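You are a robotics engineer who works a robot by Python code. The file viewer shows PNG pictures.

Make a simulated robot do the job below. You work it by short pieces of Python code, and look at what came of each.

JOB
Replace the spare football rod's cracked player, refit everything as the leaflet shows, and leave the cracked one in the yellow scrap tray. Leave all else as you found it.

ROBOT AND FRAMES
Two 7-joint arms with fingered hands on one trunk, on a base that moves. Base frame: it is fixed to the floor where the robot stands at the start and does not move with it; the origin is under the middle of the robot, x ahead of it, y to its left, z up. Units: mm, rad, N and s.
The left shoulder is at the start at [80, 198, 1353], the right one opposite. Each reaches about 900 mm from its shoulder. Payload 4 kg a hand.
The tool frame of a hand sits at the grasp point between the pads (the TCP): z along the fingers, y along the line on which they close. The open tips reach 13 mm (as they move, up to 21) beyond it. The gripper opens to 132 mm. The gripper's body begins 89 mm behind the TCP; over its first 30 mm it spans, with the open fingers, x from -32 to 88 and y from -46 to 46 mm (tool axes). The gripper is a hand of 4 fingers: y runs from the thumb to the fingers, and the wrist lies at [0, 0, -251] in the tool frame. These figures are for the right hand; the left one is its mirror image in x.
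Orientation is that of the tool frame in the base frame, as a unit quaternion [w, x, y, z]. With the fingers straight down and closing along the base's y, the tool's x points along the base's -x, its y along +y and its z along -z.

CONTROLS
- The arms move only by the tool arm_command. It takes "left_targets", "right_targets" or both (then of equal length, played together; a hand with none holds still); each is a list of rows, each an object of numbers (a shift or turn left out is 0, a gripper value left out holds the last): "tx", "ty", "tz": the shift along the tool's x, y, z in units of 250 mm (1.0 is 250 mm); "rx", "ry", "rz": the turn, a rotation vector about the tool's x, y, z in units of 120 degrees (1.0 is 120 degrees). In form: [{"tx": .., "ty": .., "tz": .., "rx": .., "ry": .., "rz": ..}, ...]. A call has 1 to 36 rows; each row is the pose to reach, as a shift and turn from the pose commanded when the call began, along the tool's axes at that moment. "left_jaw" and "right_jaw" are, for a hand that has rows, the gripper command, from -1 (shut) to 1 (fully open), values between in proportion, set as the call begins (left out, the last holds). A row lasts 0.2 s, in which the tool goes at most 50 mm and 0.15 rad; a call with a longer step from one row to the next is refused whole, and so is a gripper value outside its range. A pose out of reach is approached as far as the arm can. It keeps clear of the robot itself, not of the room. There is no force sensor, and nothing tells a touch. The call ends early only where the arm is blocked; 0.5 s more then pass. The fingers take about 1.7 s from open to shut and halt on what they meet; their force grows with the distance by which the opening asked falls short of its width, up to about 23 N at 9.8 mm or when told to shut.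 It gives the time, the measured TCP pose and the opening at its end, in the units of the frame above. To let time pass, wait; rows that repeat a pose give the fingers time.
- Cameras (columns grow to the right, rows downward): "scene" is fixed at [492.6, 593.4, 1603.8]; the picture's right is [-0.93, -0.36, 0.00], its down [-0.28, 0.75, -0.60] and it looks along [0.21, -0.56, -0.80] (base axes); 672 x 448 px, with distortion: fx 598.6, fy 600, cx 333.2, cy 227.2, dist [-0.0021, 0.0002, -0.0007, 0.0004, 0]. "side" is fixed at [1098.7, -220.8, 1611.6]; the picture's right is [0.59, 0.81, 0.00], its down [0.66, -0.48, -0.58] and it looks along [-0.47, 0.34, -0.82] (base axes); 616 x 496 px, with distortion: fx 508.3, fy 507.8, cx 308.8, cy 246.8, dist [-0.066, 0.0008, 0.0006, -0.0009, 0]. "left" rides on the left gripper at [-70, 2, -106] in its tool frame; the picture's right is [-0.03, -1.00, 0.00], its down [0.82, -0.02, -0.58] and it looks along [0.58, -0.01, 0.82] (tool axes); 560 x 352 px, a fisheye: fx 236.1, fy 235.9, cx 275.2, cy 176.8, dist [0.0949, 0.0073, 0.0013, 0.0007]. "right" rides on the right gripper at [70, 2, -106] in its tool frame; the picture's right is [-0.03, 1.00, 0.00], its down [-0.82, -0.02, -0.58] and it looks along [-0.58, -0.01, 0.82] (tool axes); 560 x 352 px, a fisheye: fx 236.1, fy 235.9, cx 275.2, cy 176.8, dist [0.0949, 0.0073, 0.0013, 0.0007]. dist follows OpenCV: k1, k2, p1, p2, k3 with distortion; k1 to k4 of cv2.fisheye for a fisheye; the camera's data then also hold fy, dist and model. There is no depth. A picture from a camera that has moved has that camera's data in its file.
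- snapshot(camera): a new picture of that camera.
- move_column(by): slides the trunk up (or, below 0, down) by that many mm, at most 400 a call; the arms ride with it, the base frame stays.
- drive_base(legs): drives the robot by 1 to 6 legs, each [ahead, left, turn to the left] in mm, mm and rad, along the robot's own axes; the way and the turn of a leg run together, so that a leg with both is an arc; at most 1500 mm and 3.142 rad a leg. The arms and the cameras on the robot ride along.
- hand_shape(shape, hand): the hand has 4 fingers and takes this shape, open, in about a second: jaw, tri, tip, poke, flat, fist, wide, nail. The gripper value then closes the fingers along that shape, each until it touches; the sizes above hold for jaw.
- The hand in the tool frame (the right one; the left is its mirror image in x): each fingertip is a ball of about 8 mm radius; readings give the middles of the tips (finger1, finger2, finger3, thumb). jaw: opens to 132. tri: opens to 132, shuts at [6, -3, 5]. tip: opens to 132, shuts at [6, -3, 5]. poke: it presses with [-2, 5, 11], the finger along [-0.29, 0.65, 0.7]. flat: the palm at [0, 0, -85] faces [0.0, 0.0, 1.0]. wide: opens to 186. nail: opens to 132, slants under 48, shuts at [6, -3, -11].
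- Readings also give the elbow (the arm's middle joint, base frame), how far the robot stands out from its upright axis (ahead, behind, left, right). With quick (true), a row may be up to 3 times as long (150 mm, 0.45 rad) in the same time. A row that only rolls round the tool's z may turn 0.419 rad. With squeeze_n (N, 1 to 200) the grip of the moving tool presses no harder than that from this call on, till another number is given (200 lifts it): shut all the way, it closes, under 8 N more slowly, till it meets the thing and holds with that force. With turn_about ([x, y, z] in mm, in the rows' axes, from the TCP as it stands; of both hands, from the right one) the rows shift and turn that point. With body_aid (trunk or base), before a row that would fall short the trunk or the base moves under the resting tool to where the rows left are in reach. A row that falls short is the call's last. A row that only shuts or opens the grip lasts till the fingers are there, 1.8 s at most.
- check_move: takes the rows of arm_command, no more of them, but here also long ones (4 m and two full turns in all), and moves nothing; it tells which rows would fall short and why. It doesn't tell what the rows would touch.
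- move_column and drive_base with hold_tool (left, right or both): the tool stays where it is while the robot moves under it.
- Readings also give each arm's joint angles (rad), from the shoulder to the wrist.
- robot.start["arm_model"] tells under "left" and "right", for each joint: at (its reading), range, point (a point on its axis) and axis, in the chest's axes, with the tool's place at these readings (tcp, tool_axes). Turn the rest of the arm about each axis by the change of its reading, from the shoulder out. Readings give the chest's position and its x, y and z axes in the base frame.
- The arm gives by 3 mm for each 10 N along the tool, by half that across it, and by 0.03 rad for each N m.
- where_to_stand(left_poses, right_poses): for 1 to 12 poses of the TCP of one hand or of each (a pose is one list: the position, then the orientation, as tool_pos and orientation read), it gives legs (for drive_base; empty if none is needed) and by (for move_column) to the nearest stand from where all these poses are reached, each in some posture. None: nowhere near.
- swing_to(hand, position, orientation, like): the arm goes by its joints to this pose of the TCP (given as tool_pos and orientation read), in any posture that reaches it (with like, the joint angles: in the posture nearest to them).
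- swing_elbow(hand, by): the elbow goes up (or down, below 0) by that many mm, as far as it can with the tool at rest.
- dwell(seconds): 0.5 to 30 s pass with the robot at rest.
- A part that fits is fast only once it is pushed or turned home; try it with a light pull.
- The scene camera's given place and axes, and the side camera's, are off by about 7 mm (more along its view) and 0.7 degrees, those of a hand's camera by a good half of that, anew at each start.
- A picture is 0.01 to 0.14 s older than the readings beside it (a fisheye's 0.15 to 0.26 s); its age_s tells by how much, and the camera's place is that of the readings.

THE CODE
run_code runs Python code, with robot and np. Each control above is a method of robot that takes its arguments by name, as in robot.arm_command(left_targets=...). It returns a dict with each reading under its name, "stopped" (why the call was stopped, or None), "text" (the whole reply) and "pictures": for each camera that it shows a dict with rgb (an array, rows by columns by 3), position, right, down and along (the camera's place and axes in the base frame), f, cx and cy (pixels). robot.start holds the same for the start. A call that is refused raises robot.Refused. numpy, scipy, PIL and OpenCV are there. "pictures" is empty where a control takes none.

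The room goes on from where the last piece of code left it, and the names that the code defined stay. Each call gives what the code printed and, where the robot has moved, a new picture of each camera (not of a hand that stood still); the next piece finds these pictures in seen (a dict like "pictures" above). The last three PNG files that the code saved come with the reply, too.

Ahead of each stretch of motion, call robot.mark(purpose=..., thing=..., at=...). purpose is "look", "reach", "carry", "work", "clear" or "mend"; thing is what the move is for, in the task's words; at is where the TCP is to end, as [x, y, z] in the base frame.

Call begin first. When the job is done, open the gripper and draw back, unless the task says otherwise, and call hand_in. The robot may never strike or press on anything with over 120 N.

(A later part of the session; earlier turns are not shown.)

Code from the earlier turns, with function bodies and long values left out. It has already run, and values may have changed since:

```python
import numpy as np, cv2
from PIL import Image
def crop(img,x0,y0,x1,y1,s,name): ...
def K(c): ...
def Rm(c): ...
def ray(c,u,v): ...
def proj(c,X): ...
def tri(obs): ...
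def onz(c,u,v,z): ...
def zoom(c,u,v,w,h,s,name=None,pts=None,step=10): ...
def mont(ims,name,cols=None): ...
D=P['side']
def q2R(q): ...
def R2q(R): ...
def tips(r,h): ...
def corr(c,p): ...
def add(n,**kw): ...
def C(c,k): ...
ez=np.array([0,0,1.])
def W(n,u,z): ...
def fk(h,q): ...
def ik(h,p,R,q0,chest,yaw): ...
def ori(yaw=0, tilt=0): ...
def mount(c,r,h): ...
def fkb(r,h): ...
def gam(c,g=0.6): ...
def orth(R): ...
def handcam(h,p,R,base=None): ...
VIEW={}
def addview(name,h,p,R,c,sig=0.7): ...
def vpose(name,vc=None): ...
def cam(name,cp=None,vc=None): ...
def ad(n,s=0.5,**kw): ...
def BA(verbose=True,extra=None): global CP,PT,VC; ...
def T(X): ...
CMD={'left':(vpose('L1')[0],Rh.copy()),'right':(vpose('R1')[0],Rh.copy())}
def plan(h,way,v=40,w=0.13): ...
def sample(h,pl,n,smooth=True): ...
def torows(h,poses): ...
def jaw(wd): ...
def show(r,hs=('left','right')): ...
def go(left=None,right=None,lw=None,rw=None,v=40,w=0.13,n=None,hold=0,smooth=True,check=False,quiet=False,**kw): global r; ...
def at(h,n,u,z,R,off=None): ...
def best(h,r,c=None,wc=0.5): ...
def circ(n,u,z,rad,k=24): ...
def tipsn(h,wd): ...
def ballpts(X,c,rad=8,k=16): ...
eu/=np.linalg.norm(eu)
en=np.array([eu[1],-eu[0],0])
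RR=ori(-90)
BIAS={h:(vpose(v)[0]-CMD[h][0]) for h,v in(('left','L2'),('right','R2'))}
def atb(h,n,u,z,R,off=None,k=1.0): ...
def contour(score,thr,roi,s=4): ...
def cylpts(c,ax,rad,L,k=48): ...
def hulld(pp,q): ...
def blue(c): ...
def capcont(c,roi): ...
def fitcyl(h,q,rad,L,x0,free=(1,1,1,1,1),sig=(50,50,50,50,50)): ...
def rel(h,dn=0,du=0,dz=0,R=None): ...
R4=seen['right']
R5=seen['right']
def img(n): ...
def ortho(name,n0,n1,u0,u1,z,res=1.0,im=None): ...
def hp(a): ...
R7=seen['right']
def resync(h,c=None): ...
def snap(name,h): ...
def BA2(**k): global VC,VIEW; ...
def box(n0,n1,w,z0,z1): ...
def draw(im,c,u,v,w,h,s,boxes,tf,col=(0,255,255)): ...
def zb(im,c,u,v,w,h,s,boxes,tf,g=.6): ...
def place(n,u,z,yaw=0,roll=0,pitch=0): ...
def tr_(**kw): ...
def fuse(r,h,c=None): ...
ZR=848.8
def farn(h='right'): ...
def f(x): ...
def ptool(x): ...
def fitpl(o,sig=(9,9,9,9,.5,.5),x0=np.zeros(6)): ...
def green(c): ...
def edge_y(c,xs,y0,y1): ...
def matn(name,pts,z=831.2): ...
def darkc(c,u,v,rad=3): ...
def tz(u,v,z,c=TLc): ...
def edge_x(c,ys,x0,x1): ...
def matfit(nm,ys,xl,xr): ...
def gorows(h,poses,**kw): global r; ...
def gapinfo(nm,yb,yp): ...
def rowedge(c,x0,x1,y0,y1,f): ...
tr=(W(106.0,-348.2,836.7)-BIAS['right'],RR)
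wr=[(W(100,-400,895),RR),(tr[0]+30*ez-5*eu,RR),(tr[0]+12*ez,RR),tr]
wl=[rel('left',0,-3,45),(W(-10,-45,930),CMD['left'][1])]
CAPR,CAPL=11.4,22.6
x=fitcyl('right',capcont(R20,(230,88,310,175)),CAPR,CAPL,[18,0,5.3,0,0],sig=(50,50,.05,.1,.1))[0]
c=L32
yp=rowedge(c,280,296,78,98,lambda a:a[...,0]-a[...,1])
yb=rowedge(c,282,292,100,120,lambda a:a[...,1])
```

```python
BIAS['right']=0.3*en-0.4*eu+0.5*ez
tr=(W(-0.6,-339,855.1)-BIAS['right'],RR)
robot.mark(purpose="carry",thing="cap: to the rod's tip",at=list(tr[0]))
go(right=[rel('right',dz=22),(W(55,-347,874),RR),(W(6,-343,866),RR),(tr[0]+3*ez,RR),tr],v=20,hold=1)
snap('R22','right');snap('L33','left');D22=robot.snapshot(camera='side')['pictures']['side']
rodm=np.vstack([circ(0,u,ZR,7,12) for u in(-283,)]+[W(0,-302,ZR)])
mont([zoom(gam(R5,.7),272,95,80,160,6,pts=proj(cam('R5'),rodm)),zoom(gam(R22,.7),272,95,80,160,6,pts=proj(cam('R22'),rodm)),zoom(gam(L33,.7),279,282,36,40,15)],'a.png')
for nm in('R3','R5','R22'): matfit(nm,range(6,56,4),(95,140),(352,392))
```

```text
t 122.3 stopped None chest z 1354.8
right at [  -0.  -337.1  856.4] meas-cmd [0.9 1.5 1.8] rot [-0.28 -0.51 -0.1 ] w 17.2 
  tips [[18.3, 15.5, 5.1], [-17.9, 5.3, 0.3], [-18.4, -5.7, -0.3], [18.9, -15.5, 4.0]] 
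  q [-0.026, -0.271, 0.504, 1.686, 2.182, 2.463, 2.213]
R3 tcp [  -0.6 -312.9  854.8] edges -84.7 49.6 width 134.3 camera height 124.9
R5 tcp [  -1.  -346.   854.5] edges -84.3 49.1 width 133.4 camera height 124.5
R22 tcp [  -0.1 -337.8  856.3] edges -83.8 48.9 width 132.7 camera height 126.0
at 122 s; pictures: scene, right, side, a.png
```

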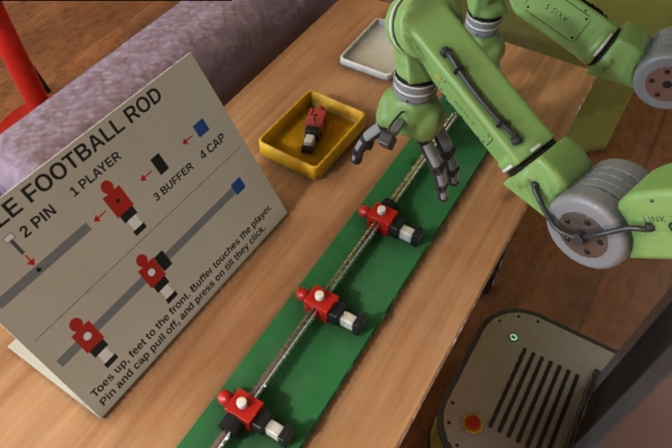

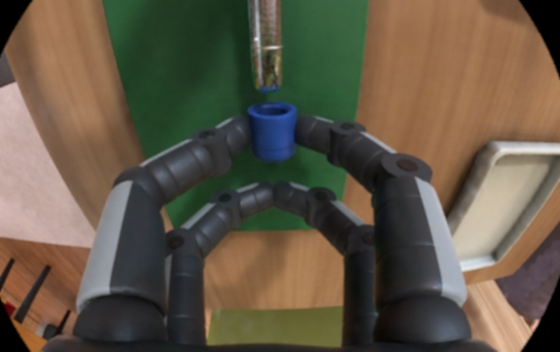

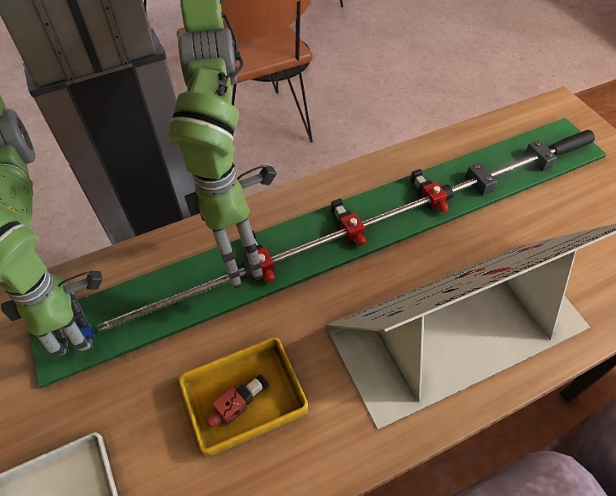

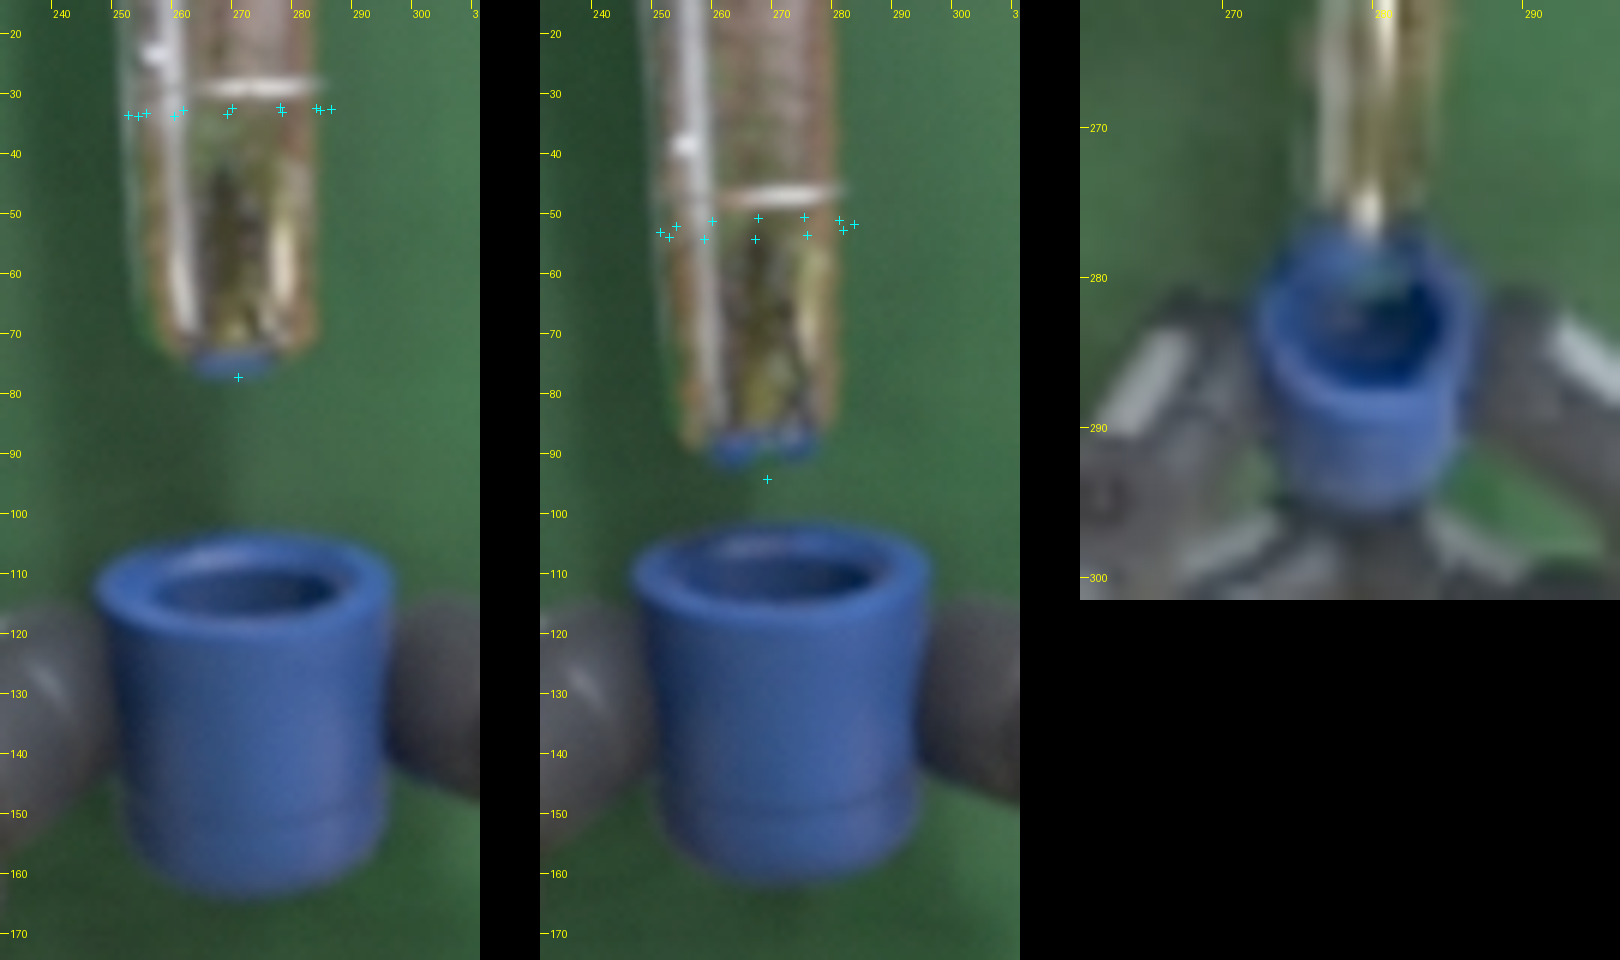

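```python
print('mouth',tr_(R22=(271.8,110),L33=(279.9,282.8)))
print('rod ring',tr_(R22=(266,50),L33=(279.9,271)))
mont([zoom(gam(L32,.7),279,275,36,40,16,pts=proj(cam('L33'),[W(0,-302,ZR),W(0,-309,ZR)])),zoom(gam(L33,.7),279,275,36,40,16,pts=proj(cam('L33'),circ(0,-309,ZR,11.4,12))),zoom(gam(D22,.7),92,330,36,40,16,pts=proj(cam('D'),circ(0,-309,ZR,11.4,12)))],'a.png')
```

```text
mouth ([0.9, -309.9, 848.3], [0.1, 0.1])
rod ring ([-0.3, -282.4, 843.7], [0.5, 0.5])
at 122 s; pictures: a.png
```

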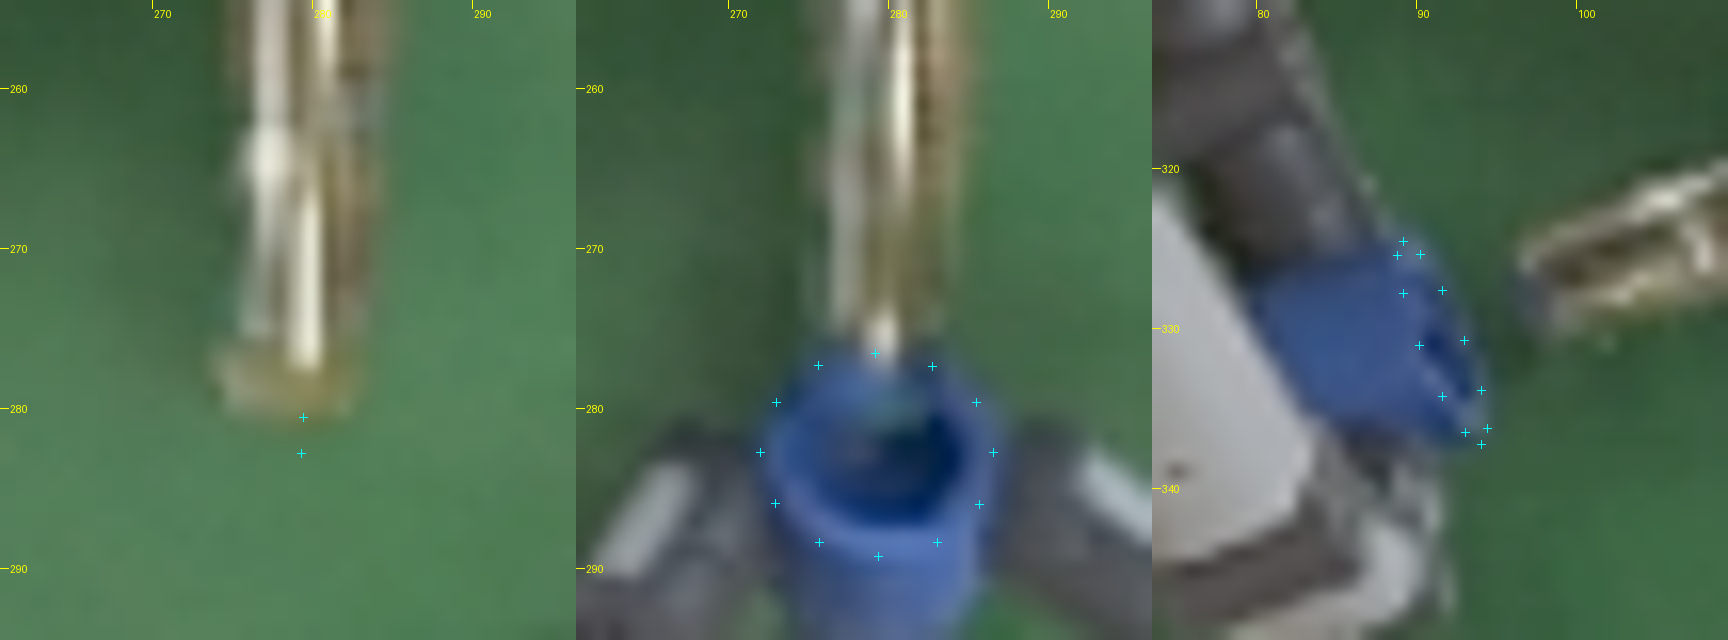

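```python
ps=[rel('right',-1.2,float(d),-0.8) for d in (2,5,9,13,17,21,24,27,29)]
robot.mark(purpose="work",thing="cap: press it onto the rod",at=list(ps[-1][0]))
gorows('right',ps)
snap('R23','right');D23=robot.snapshot(camera='side')['pictures']['side'];snap('L34','left')
mont([zoom(gam(R4,.7),272,125,80,100,8),zoom(gam(R23,.7),272,125,80,100,8),zoom(gam(D,.7),100,327,40,40,16),zoom(gam(D23,.7),100,327,40,40,16)],'a.png',2)
```

```text
t 124.3 stopped None chest z 1354.4
right at [  -0.2 -313.8  853.8] meas-cmd [ 1.9 -4.2  0. ] rot [-0.29 -0.35 -0.35] w 17.2 
  tips [[18.3, 15.5, 5.1], [-17.9, 5.3, 0.3], [-18.4, -5.7, -0.3], [19.4, -15.2, 4.3]] 
  q [-0.105, -0.258, 0.482, 1.691, 2.183, 2.454, 2.297]
at 124 s; pictures: scene, right, side, a.png
```

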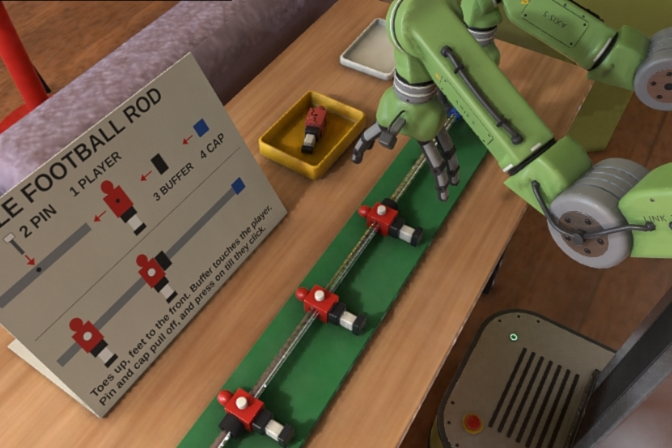

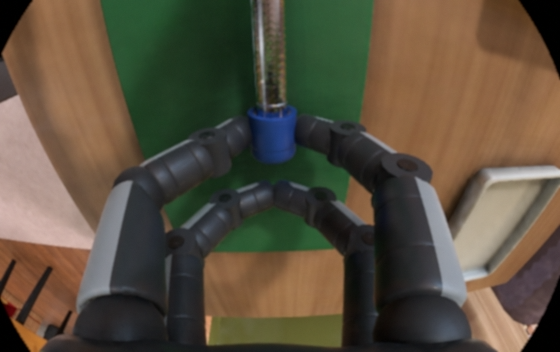

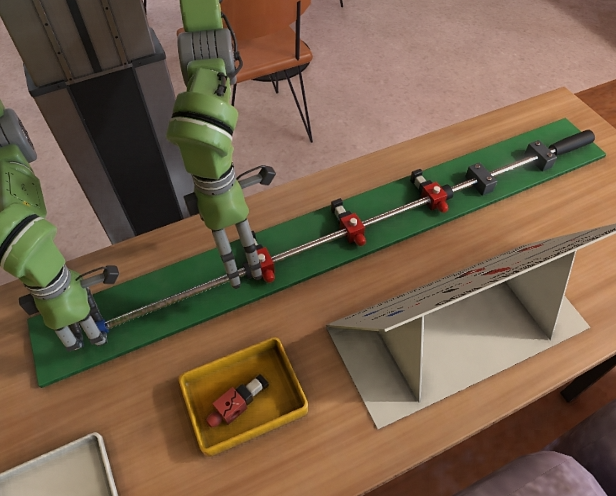

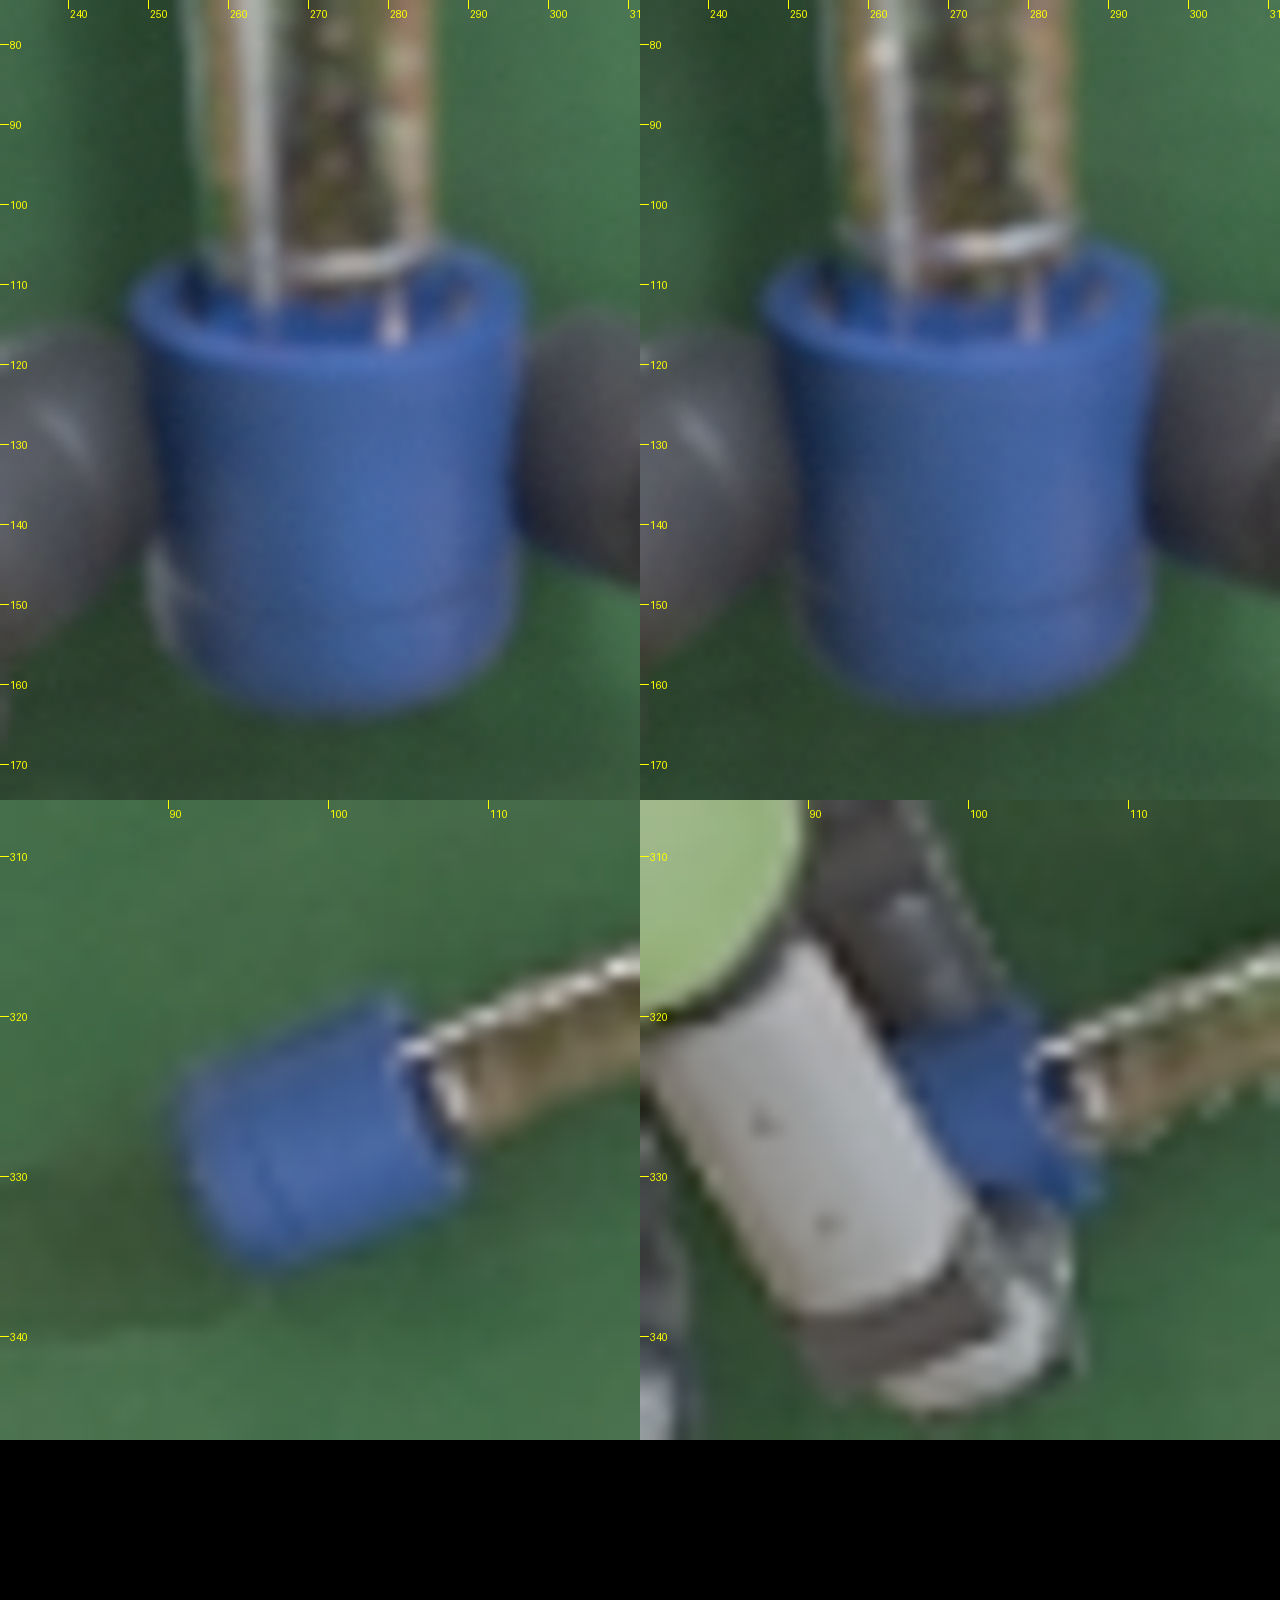

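```python
go(right=[rel('right',-0.4,6,0)],n=3,hold=1)
snap('R24','right');D24=robot.snapshot(camera='side')['pictures']['side']
mont([zoom(gam(R4,.7),272,125,80,100,8),zoom(gam(R24,.7),272,125,80,100,8),zoom(gam(D,.7),100,327,40,40,16),zoom(gam(D24,.7),100,327,40,40,16)],'a.png',2)
```

```text
t 125.2 stopped None chest z 1354.8
right at [  -0.7 -311.4  853.7] meas-cmd [ 1.8 -7.8 -0.1] rot [-0.59 -0.71 -0.51] w 17.4 
  tips [[18.3, 15.5, 5.1], [-17.9, 5.3, 0.3], [-18.4, -5.7, -0.3], [17.7, -14.8, 3.8]] 
  q [-0.12, -0.257, 0.48, 1.693, 2.176, 2.456, 2.311]
at 125 s; pictures: scene, side, a.png
```

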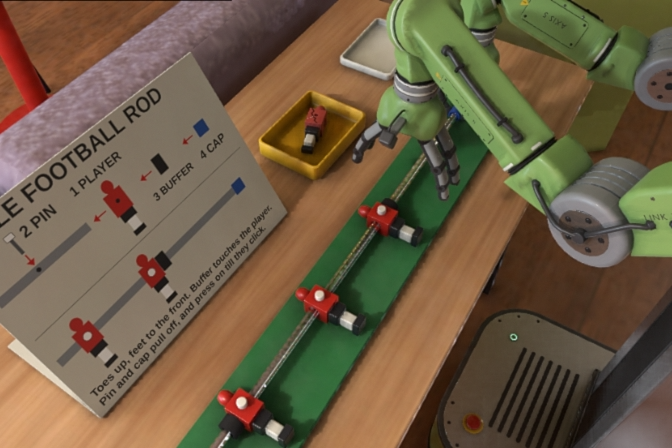

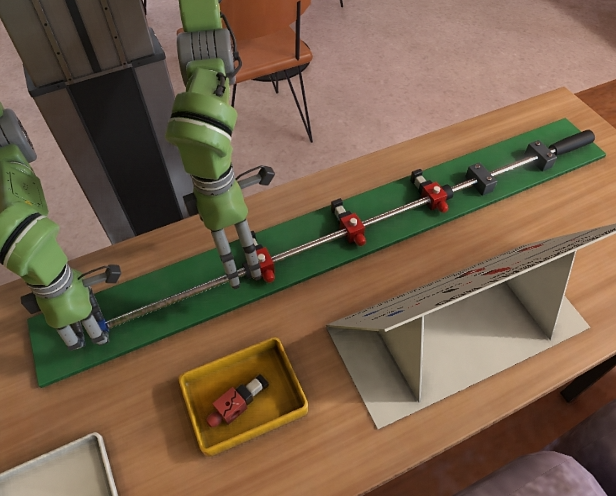

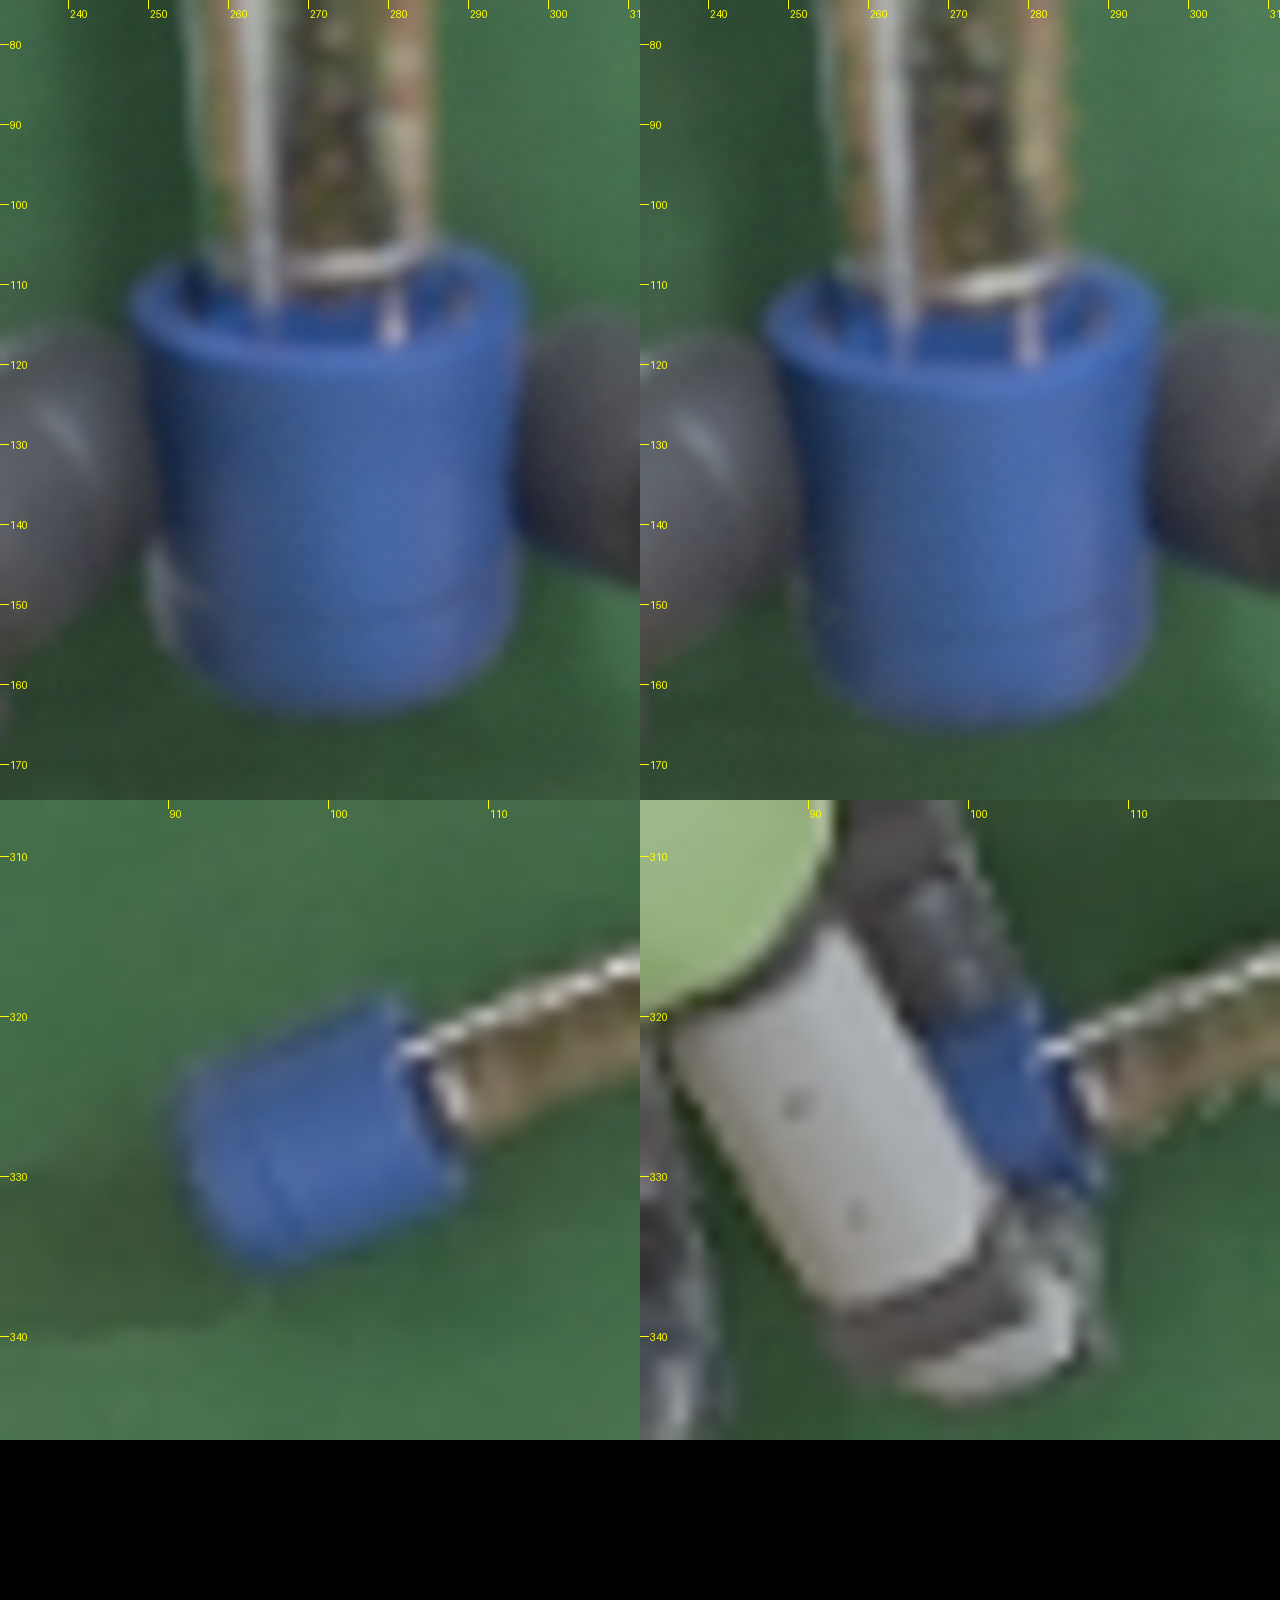

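```python
robot.mark(purpose="work",thing="cap: try it with a light pull",at=list(rel('right',0,-10.5)[0]))
go(right=[rel('right',0.3,-10.5,0)],n=3,hold=1)
snap('R25','right')
mont([zoom(gam(R4,.7),272,125,80,100,8),zoom(gam(R25,.7),272,125,80,100,8)],'a.png',2)
```

```text
t 126.1 stopped None chest z 1354.1
right at [  -0.1 -312.4  854.7] meas-cmd [2.1 1.7 0.9] rot [-0.13 -0.34 -0.1 ] w 17.4 
  tips [[18.3, 15.5, 5.1], [-17.9, 5.3, 0.3], [-18.4, -5.7, -0.3], [18.5, -14.6, 4.3]] 
  q [-0.099, -0.26, 0.483, 1.695, 2.185, 2.457, 2.29]
at 126 s; pictures: scene, left, side, a.png
```

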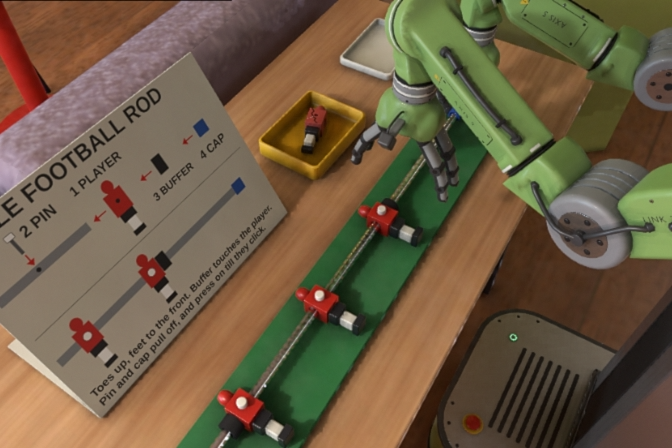

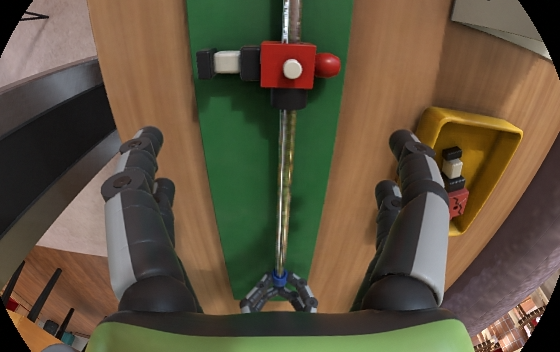

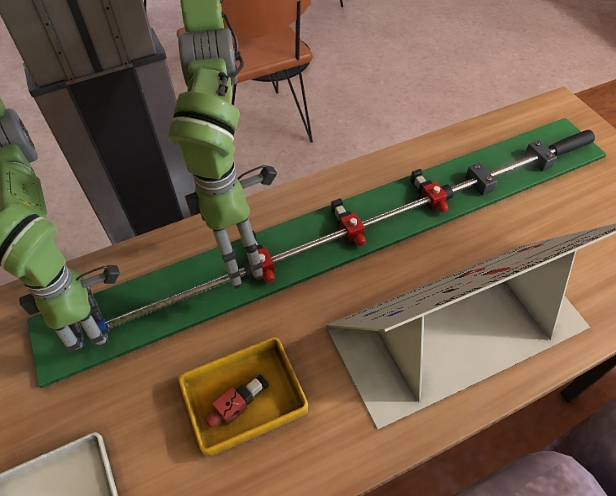

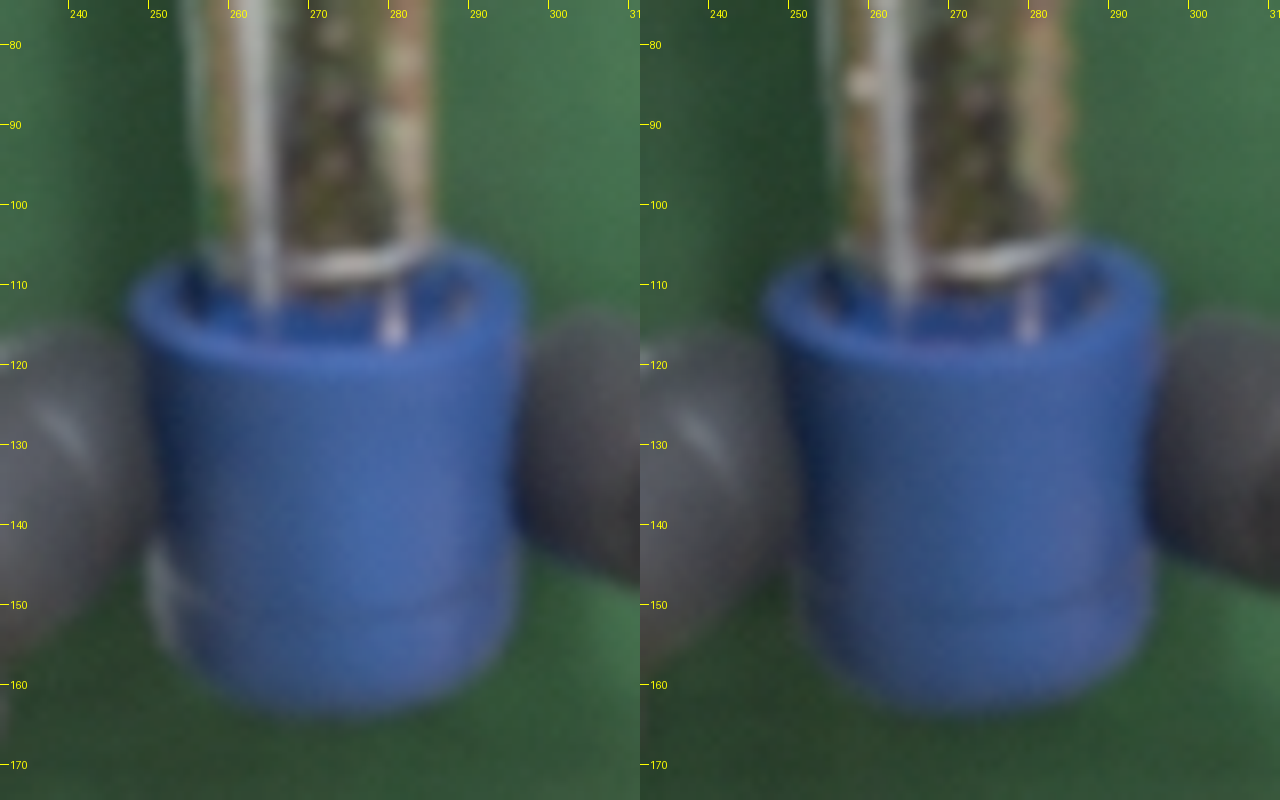

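```python
tr=(W(-45,-350,965),RR);tl=(W(-65,60,950),CMD['left'][1])
robot.mark(purpose="clear",thing="cap and football rod",at=list(tr[0]))
go(right=[rel('right',0,1,0)],rw=132,n=1,hold=1,quiet=True) if False else None
go(right=[rel('right',0,1,0)],rw=46,n=1,hold=1)
go(left=[tl],right=[rel('right',0,0,45),tr],rw=132,v=25)
Sf=robot.snapshot(camera='scene')['pictures']['scene'];Df=robot.snapshot(camera='side')['pictures']['side']
mont([zoom(gam(D,.8),100,327,40,40,12),zoom(gam(D,.8),258,260,60,60,8),zoom(gam(D,.8),243,395,150,130,3.6),zoom(gam(Df,.8),100,327,40,40,12),zoom(gam(Df,.8),258,260,60,60,8),zoom(gam(Df,.8),243,395,150,130,3.6)],'a.png',3)
d=np.abs(Df['rgb'].astype(int)-D['rgb']).max(2);Image.fromarray(np.clip(d*3,0,255).astype(np.uint8)).resize((1232,992)).save('b.png')
```

```text
t 127.0 stopped None chest z 1354.9
right at [  -0.6 -312.6  854.7] meas-cmd [1.6 0.5 0.9] rot [-0.13 -0.34 -0.1 ] w 22.7 
  tips [[17.5, 20.4, 4.3], [-18.4, 7.9, 1.2], [-18.5, -8.6, 1.3], [18.1, -19.7, 4.6]] 
  q [-0.101, -0.26, 0.483, 1.693, 2.183, 2.459, 2.29]
t 129.0 stopped None chest z 1354.8
left at [-65.1  59.4 950.4] meas-cmd [-0.1 -0.6  0.4] rot [0.   0.   0.06] w 131.5 
  tips [[-18.6, 74.6, 6.2], [18.0, 74.7, 6.4], [17.6, -73.3, 5.5], [-18.9, -73.9, 5.1]] 
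  q [0.031, -0.88, 1.295, 1.58, 2.039, 2.646, -1.133]
right at [ -43.4 -349.8  963.7] meas-cmd [ 1.6  0.2 -1.3] rot [-0.13 -0.34 -0.1 ] w 131.9 
  tips [[18.9, 74.2, 4.9], [-17.3, 73.2, 4.5], [-17.5, -74.2, 5.2], [18.3, -74.2, 5.5]] 
  q [0.016, -0.735, 1.243, 1.566, 1.824, 2.88, 1.813]
at 129 s; pictures: scene, right, left, side, a.png, b.png
```

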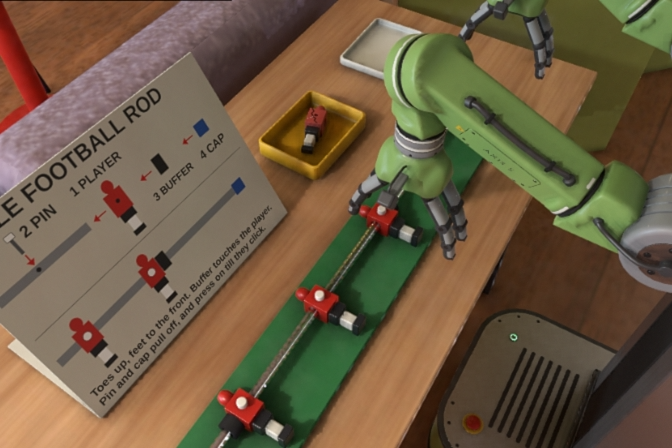

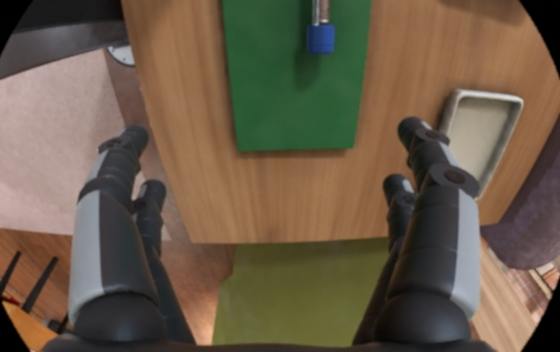

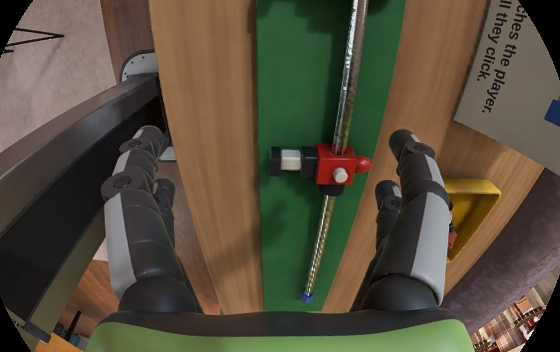

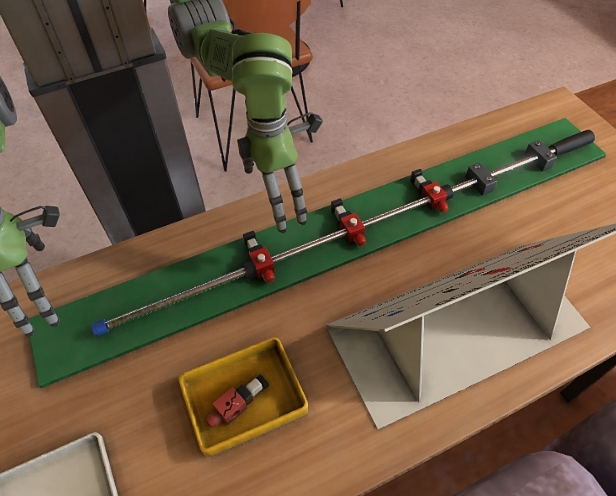

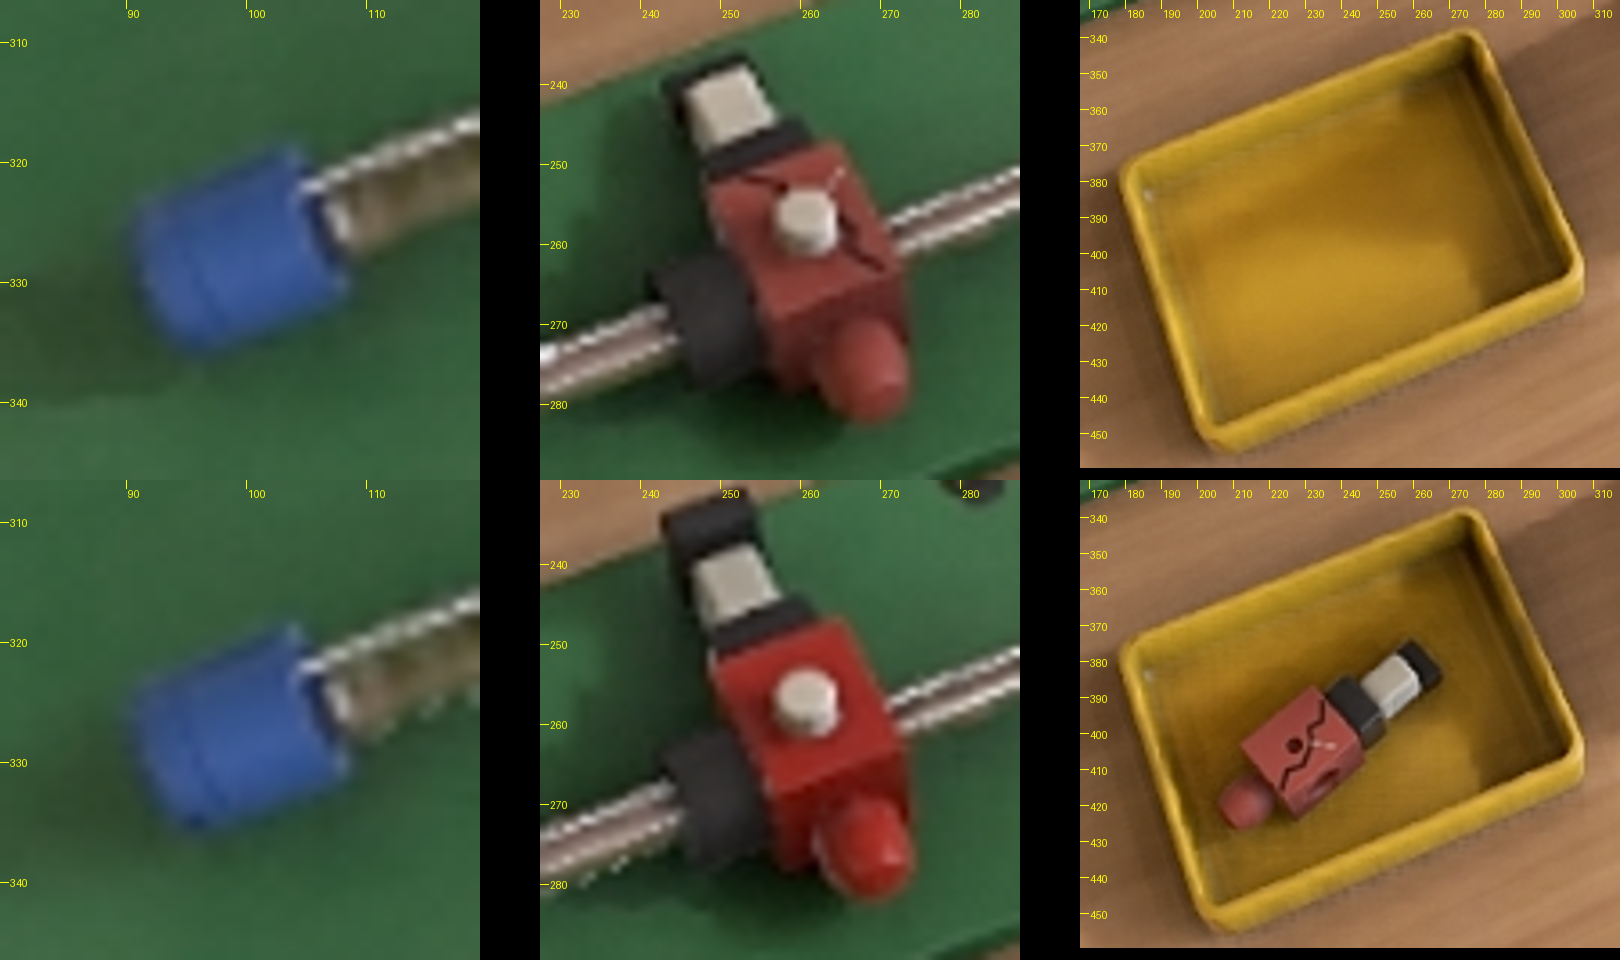

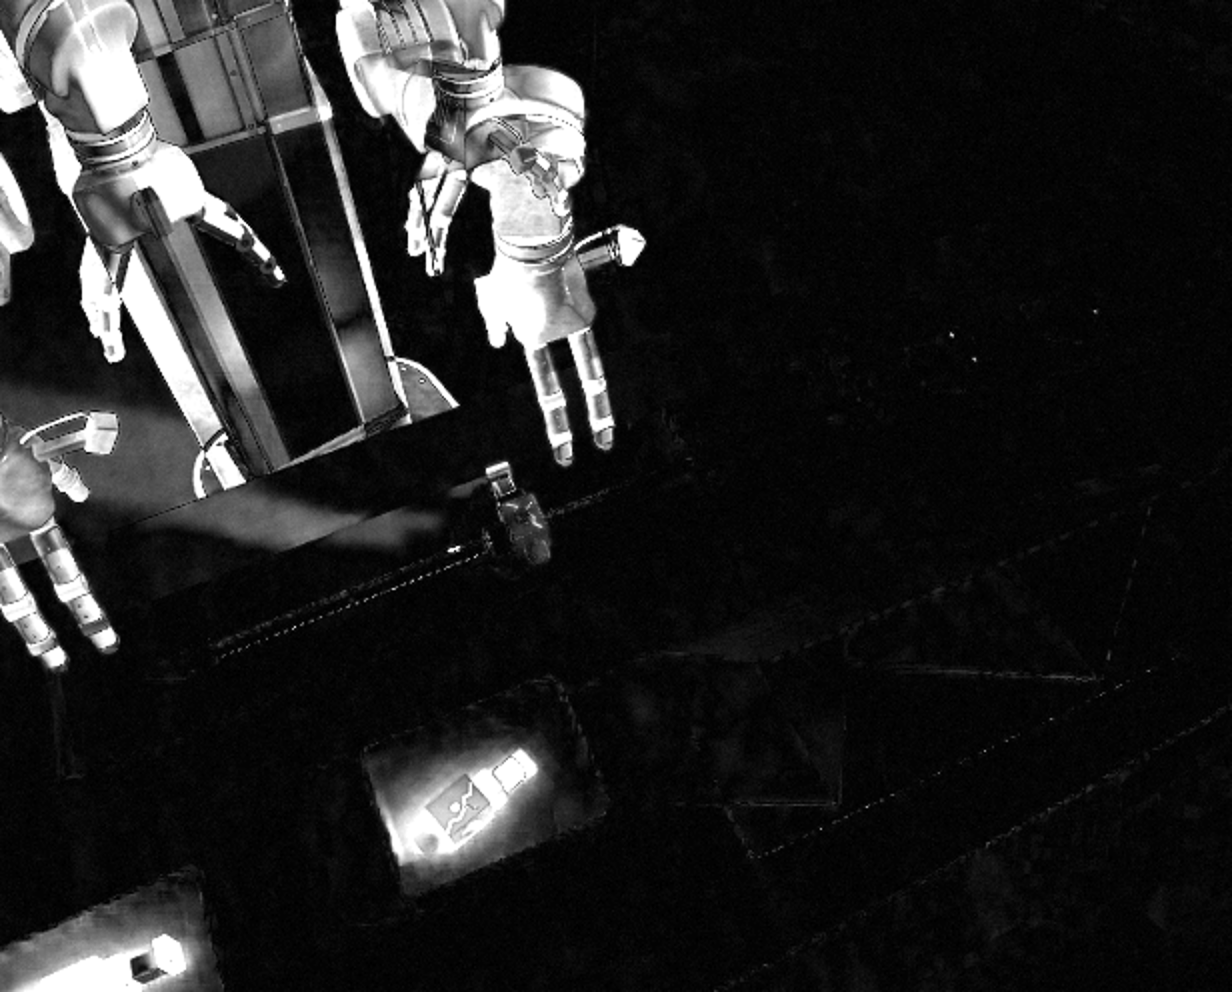

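Request:
hand_in()

```text
Handed in.
```

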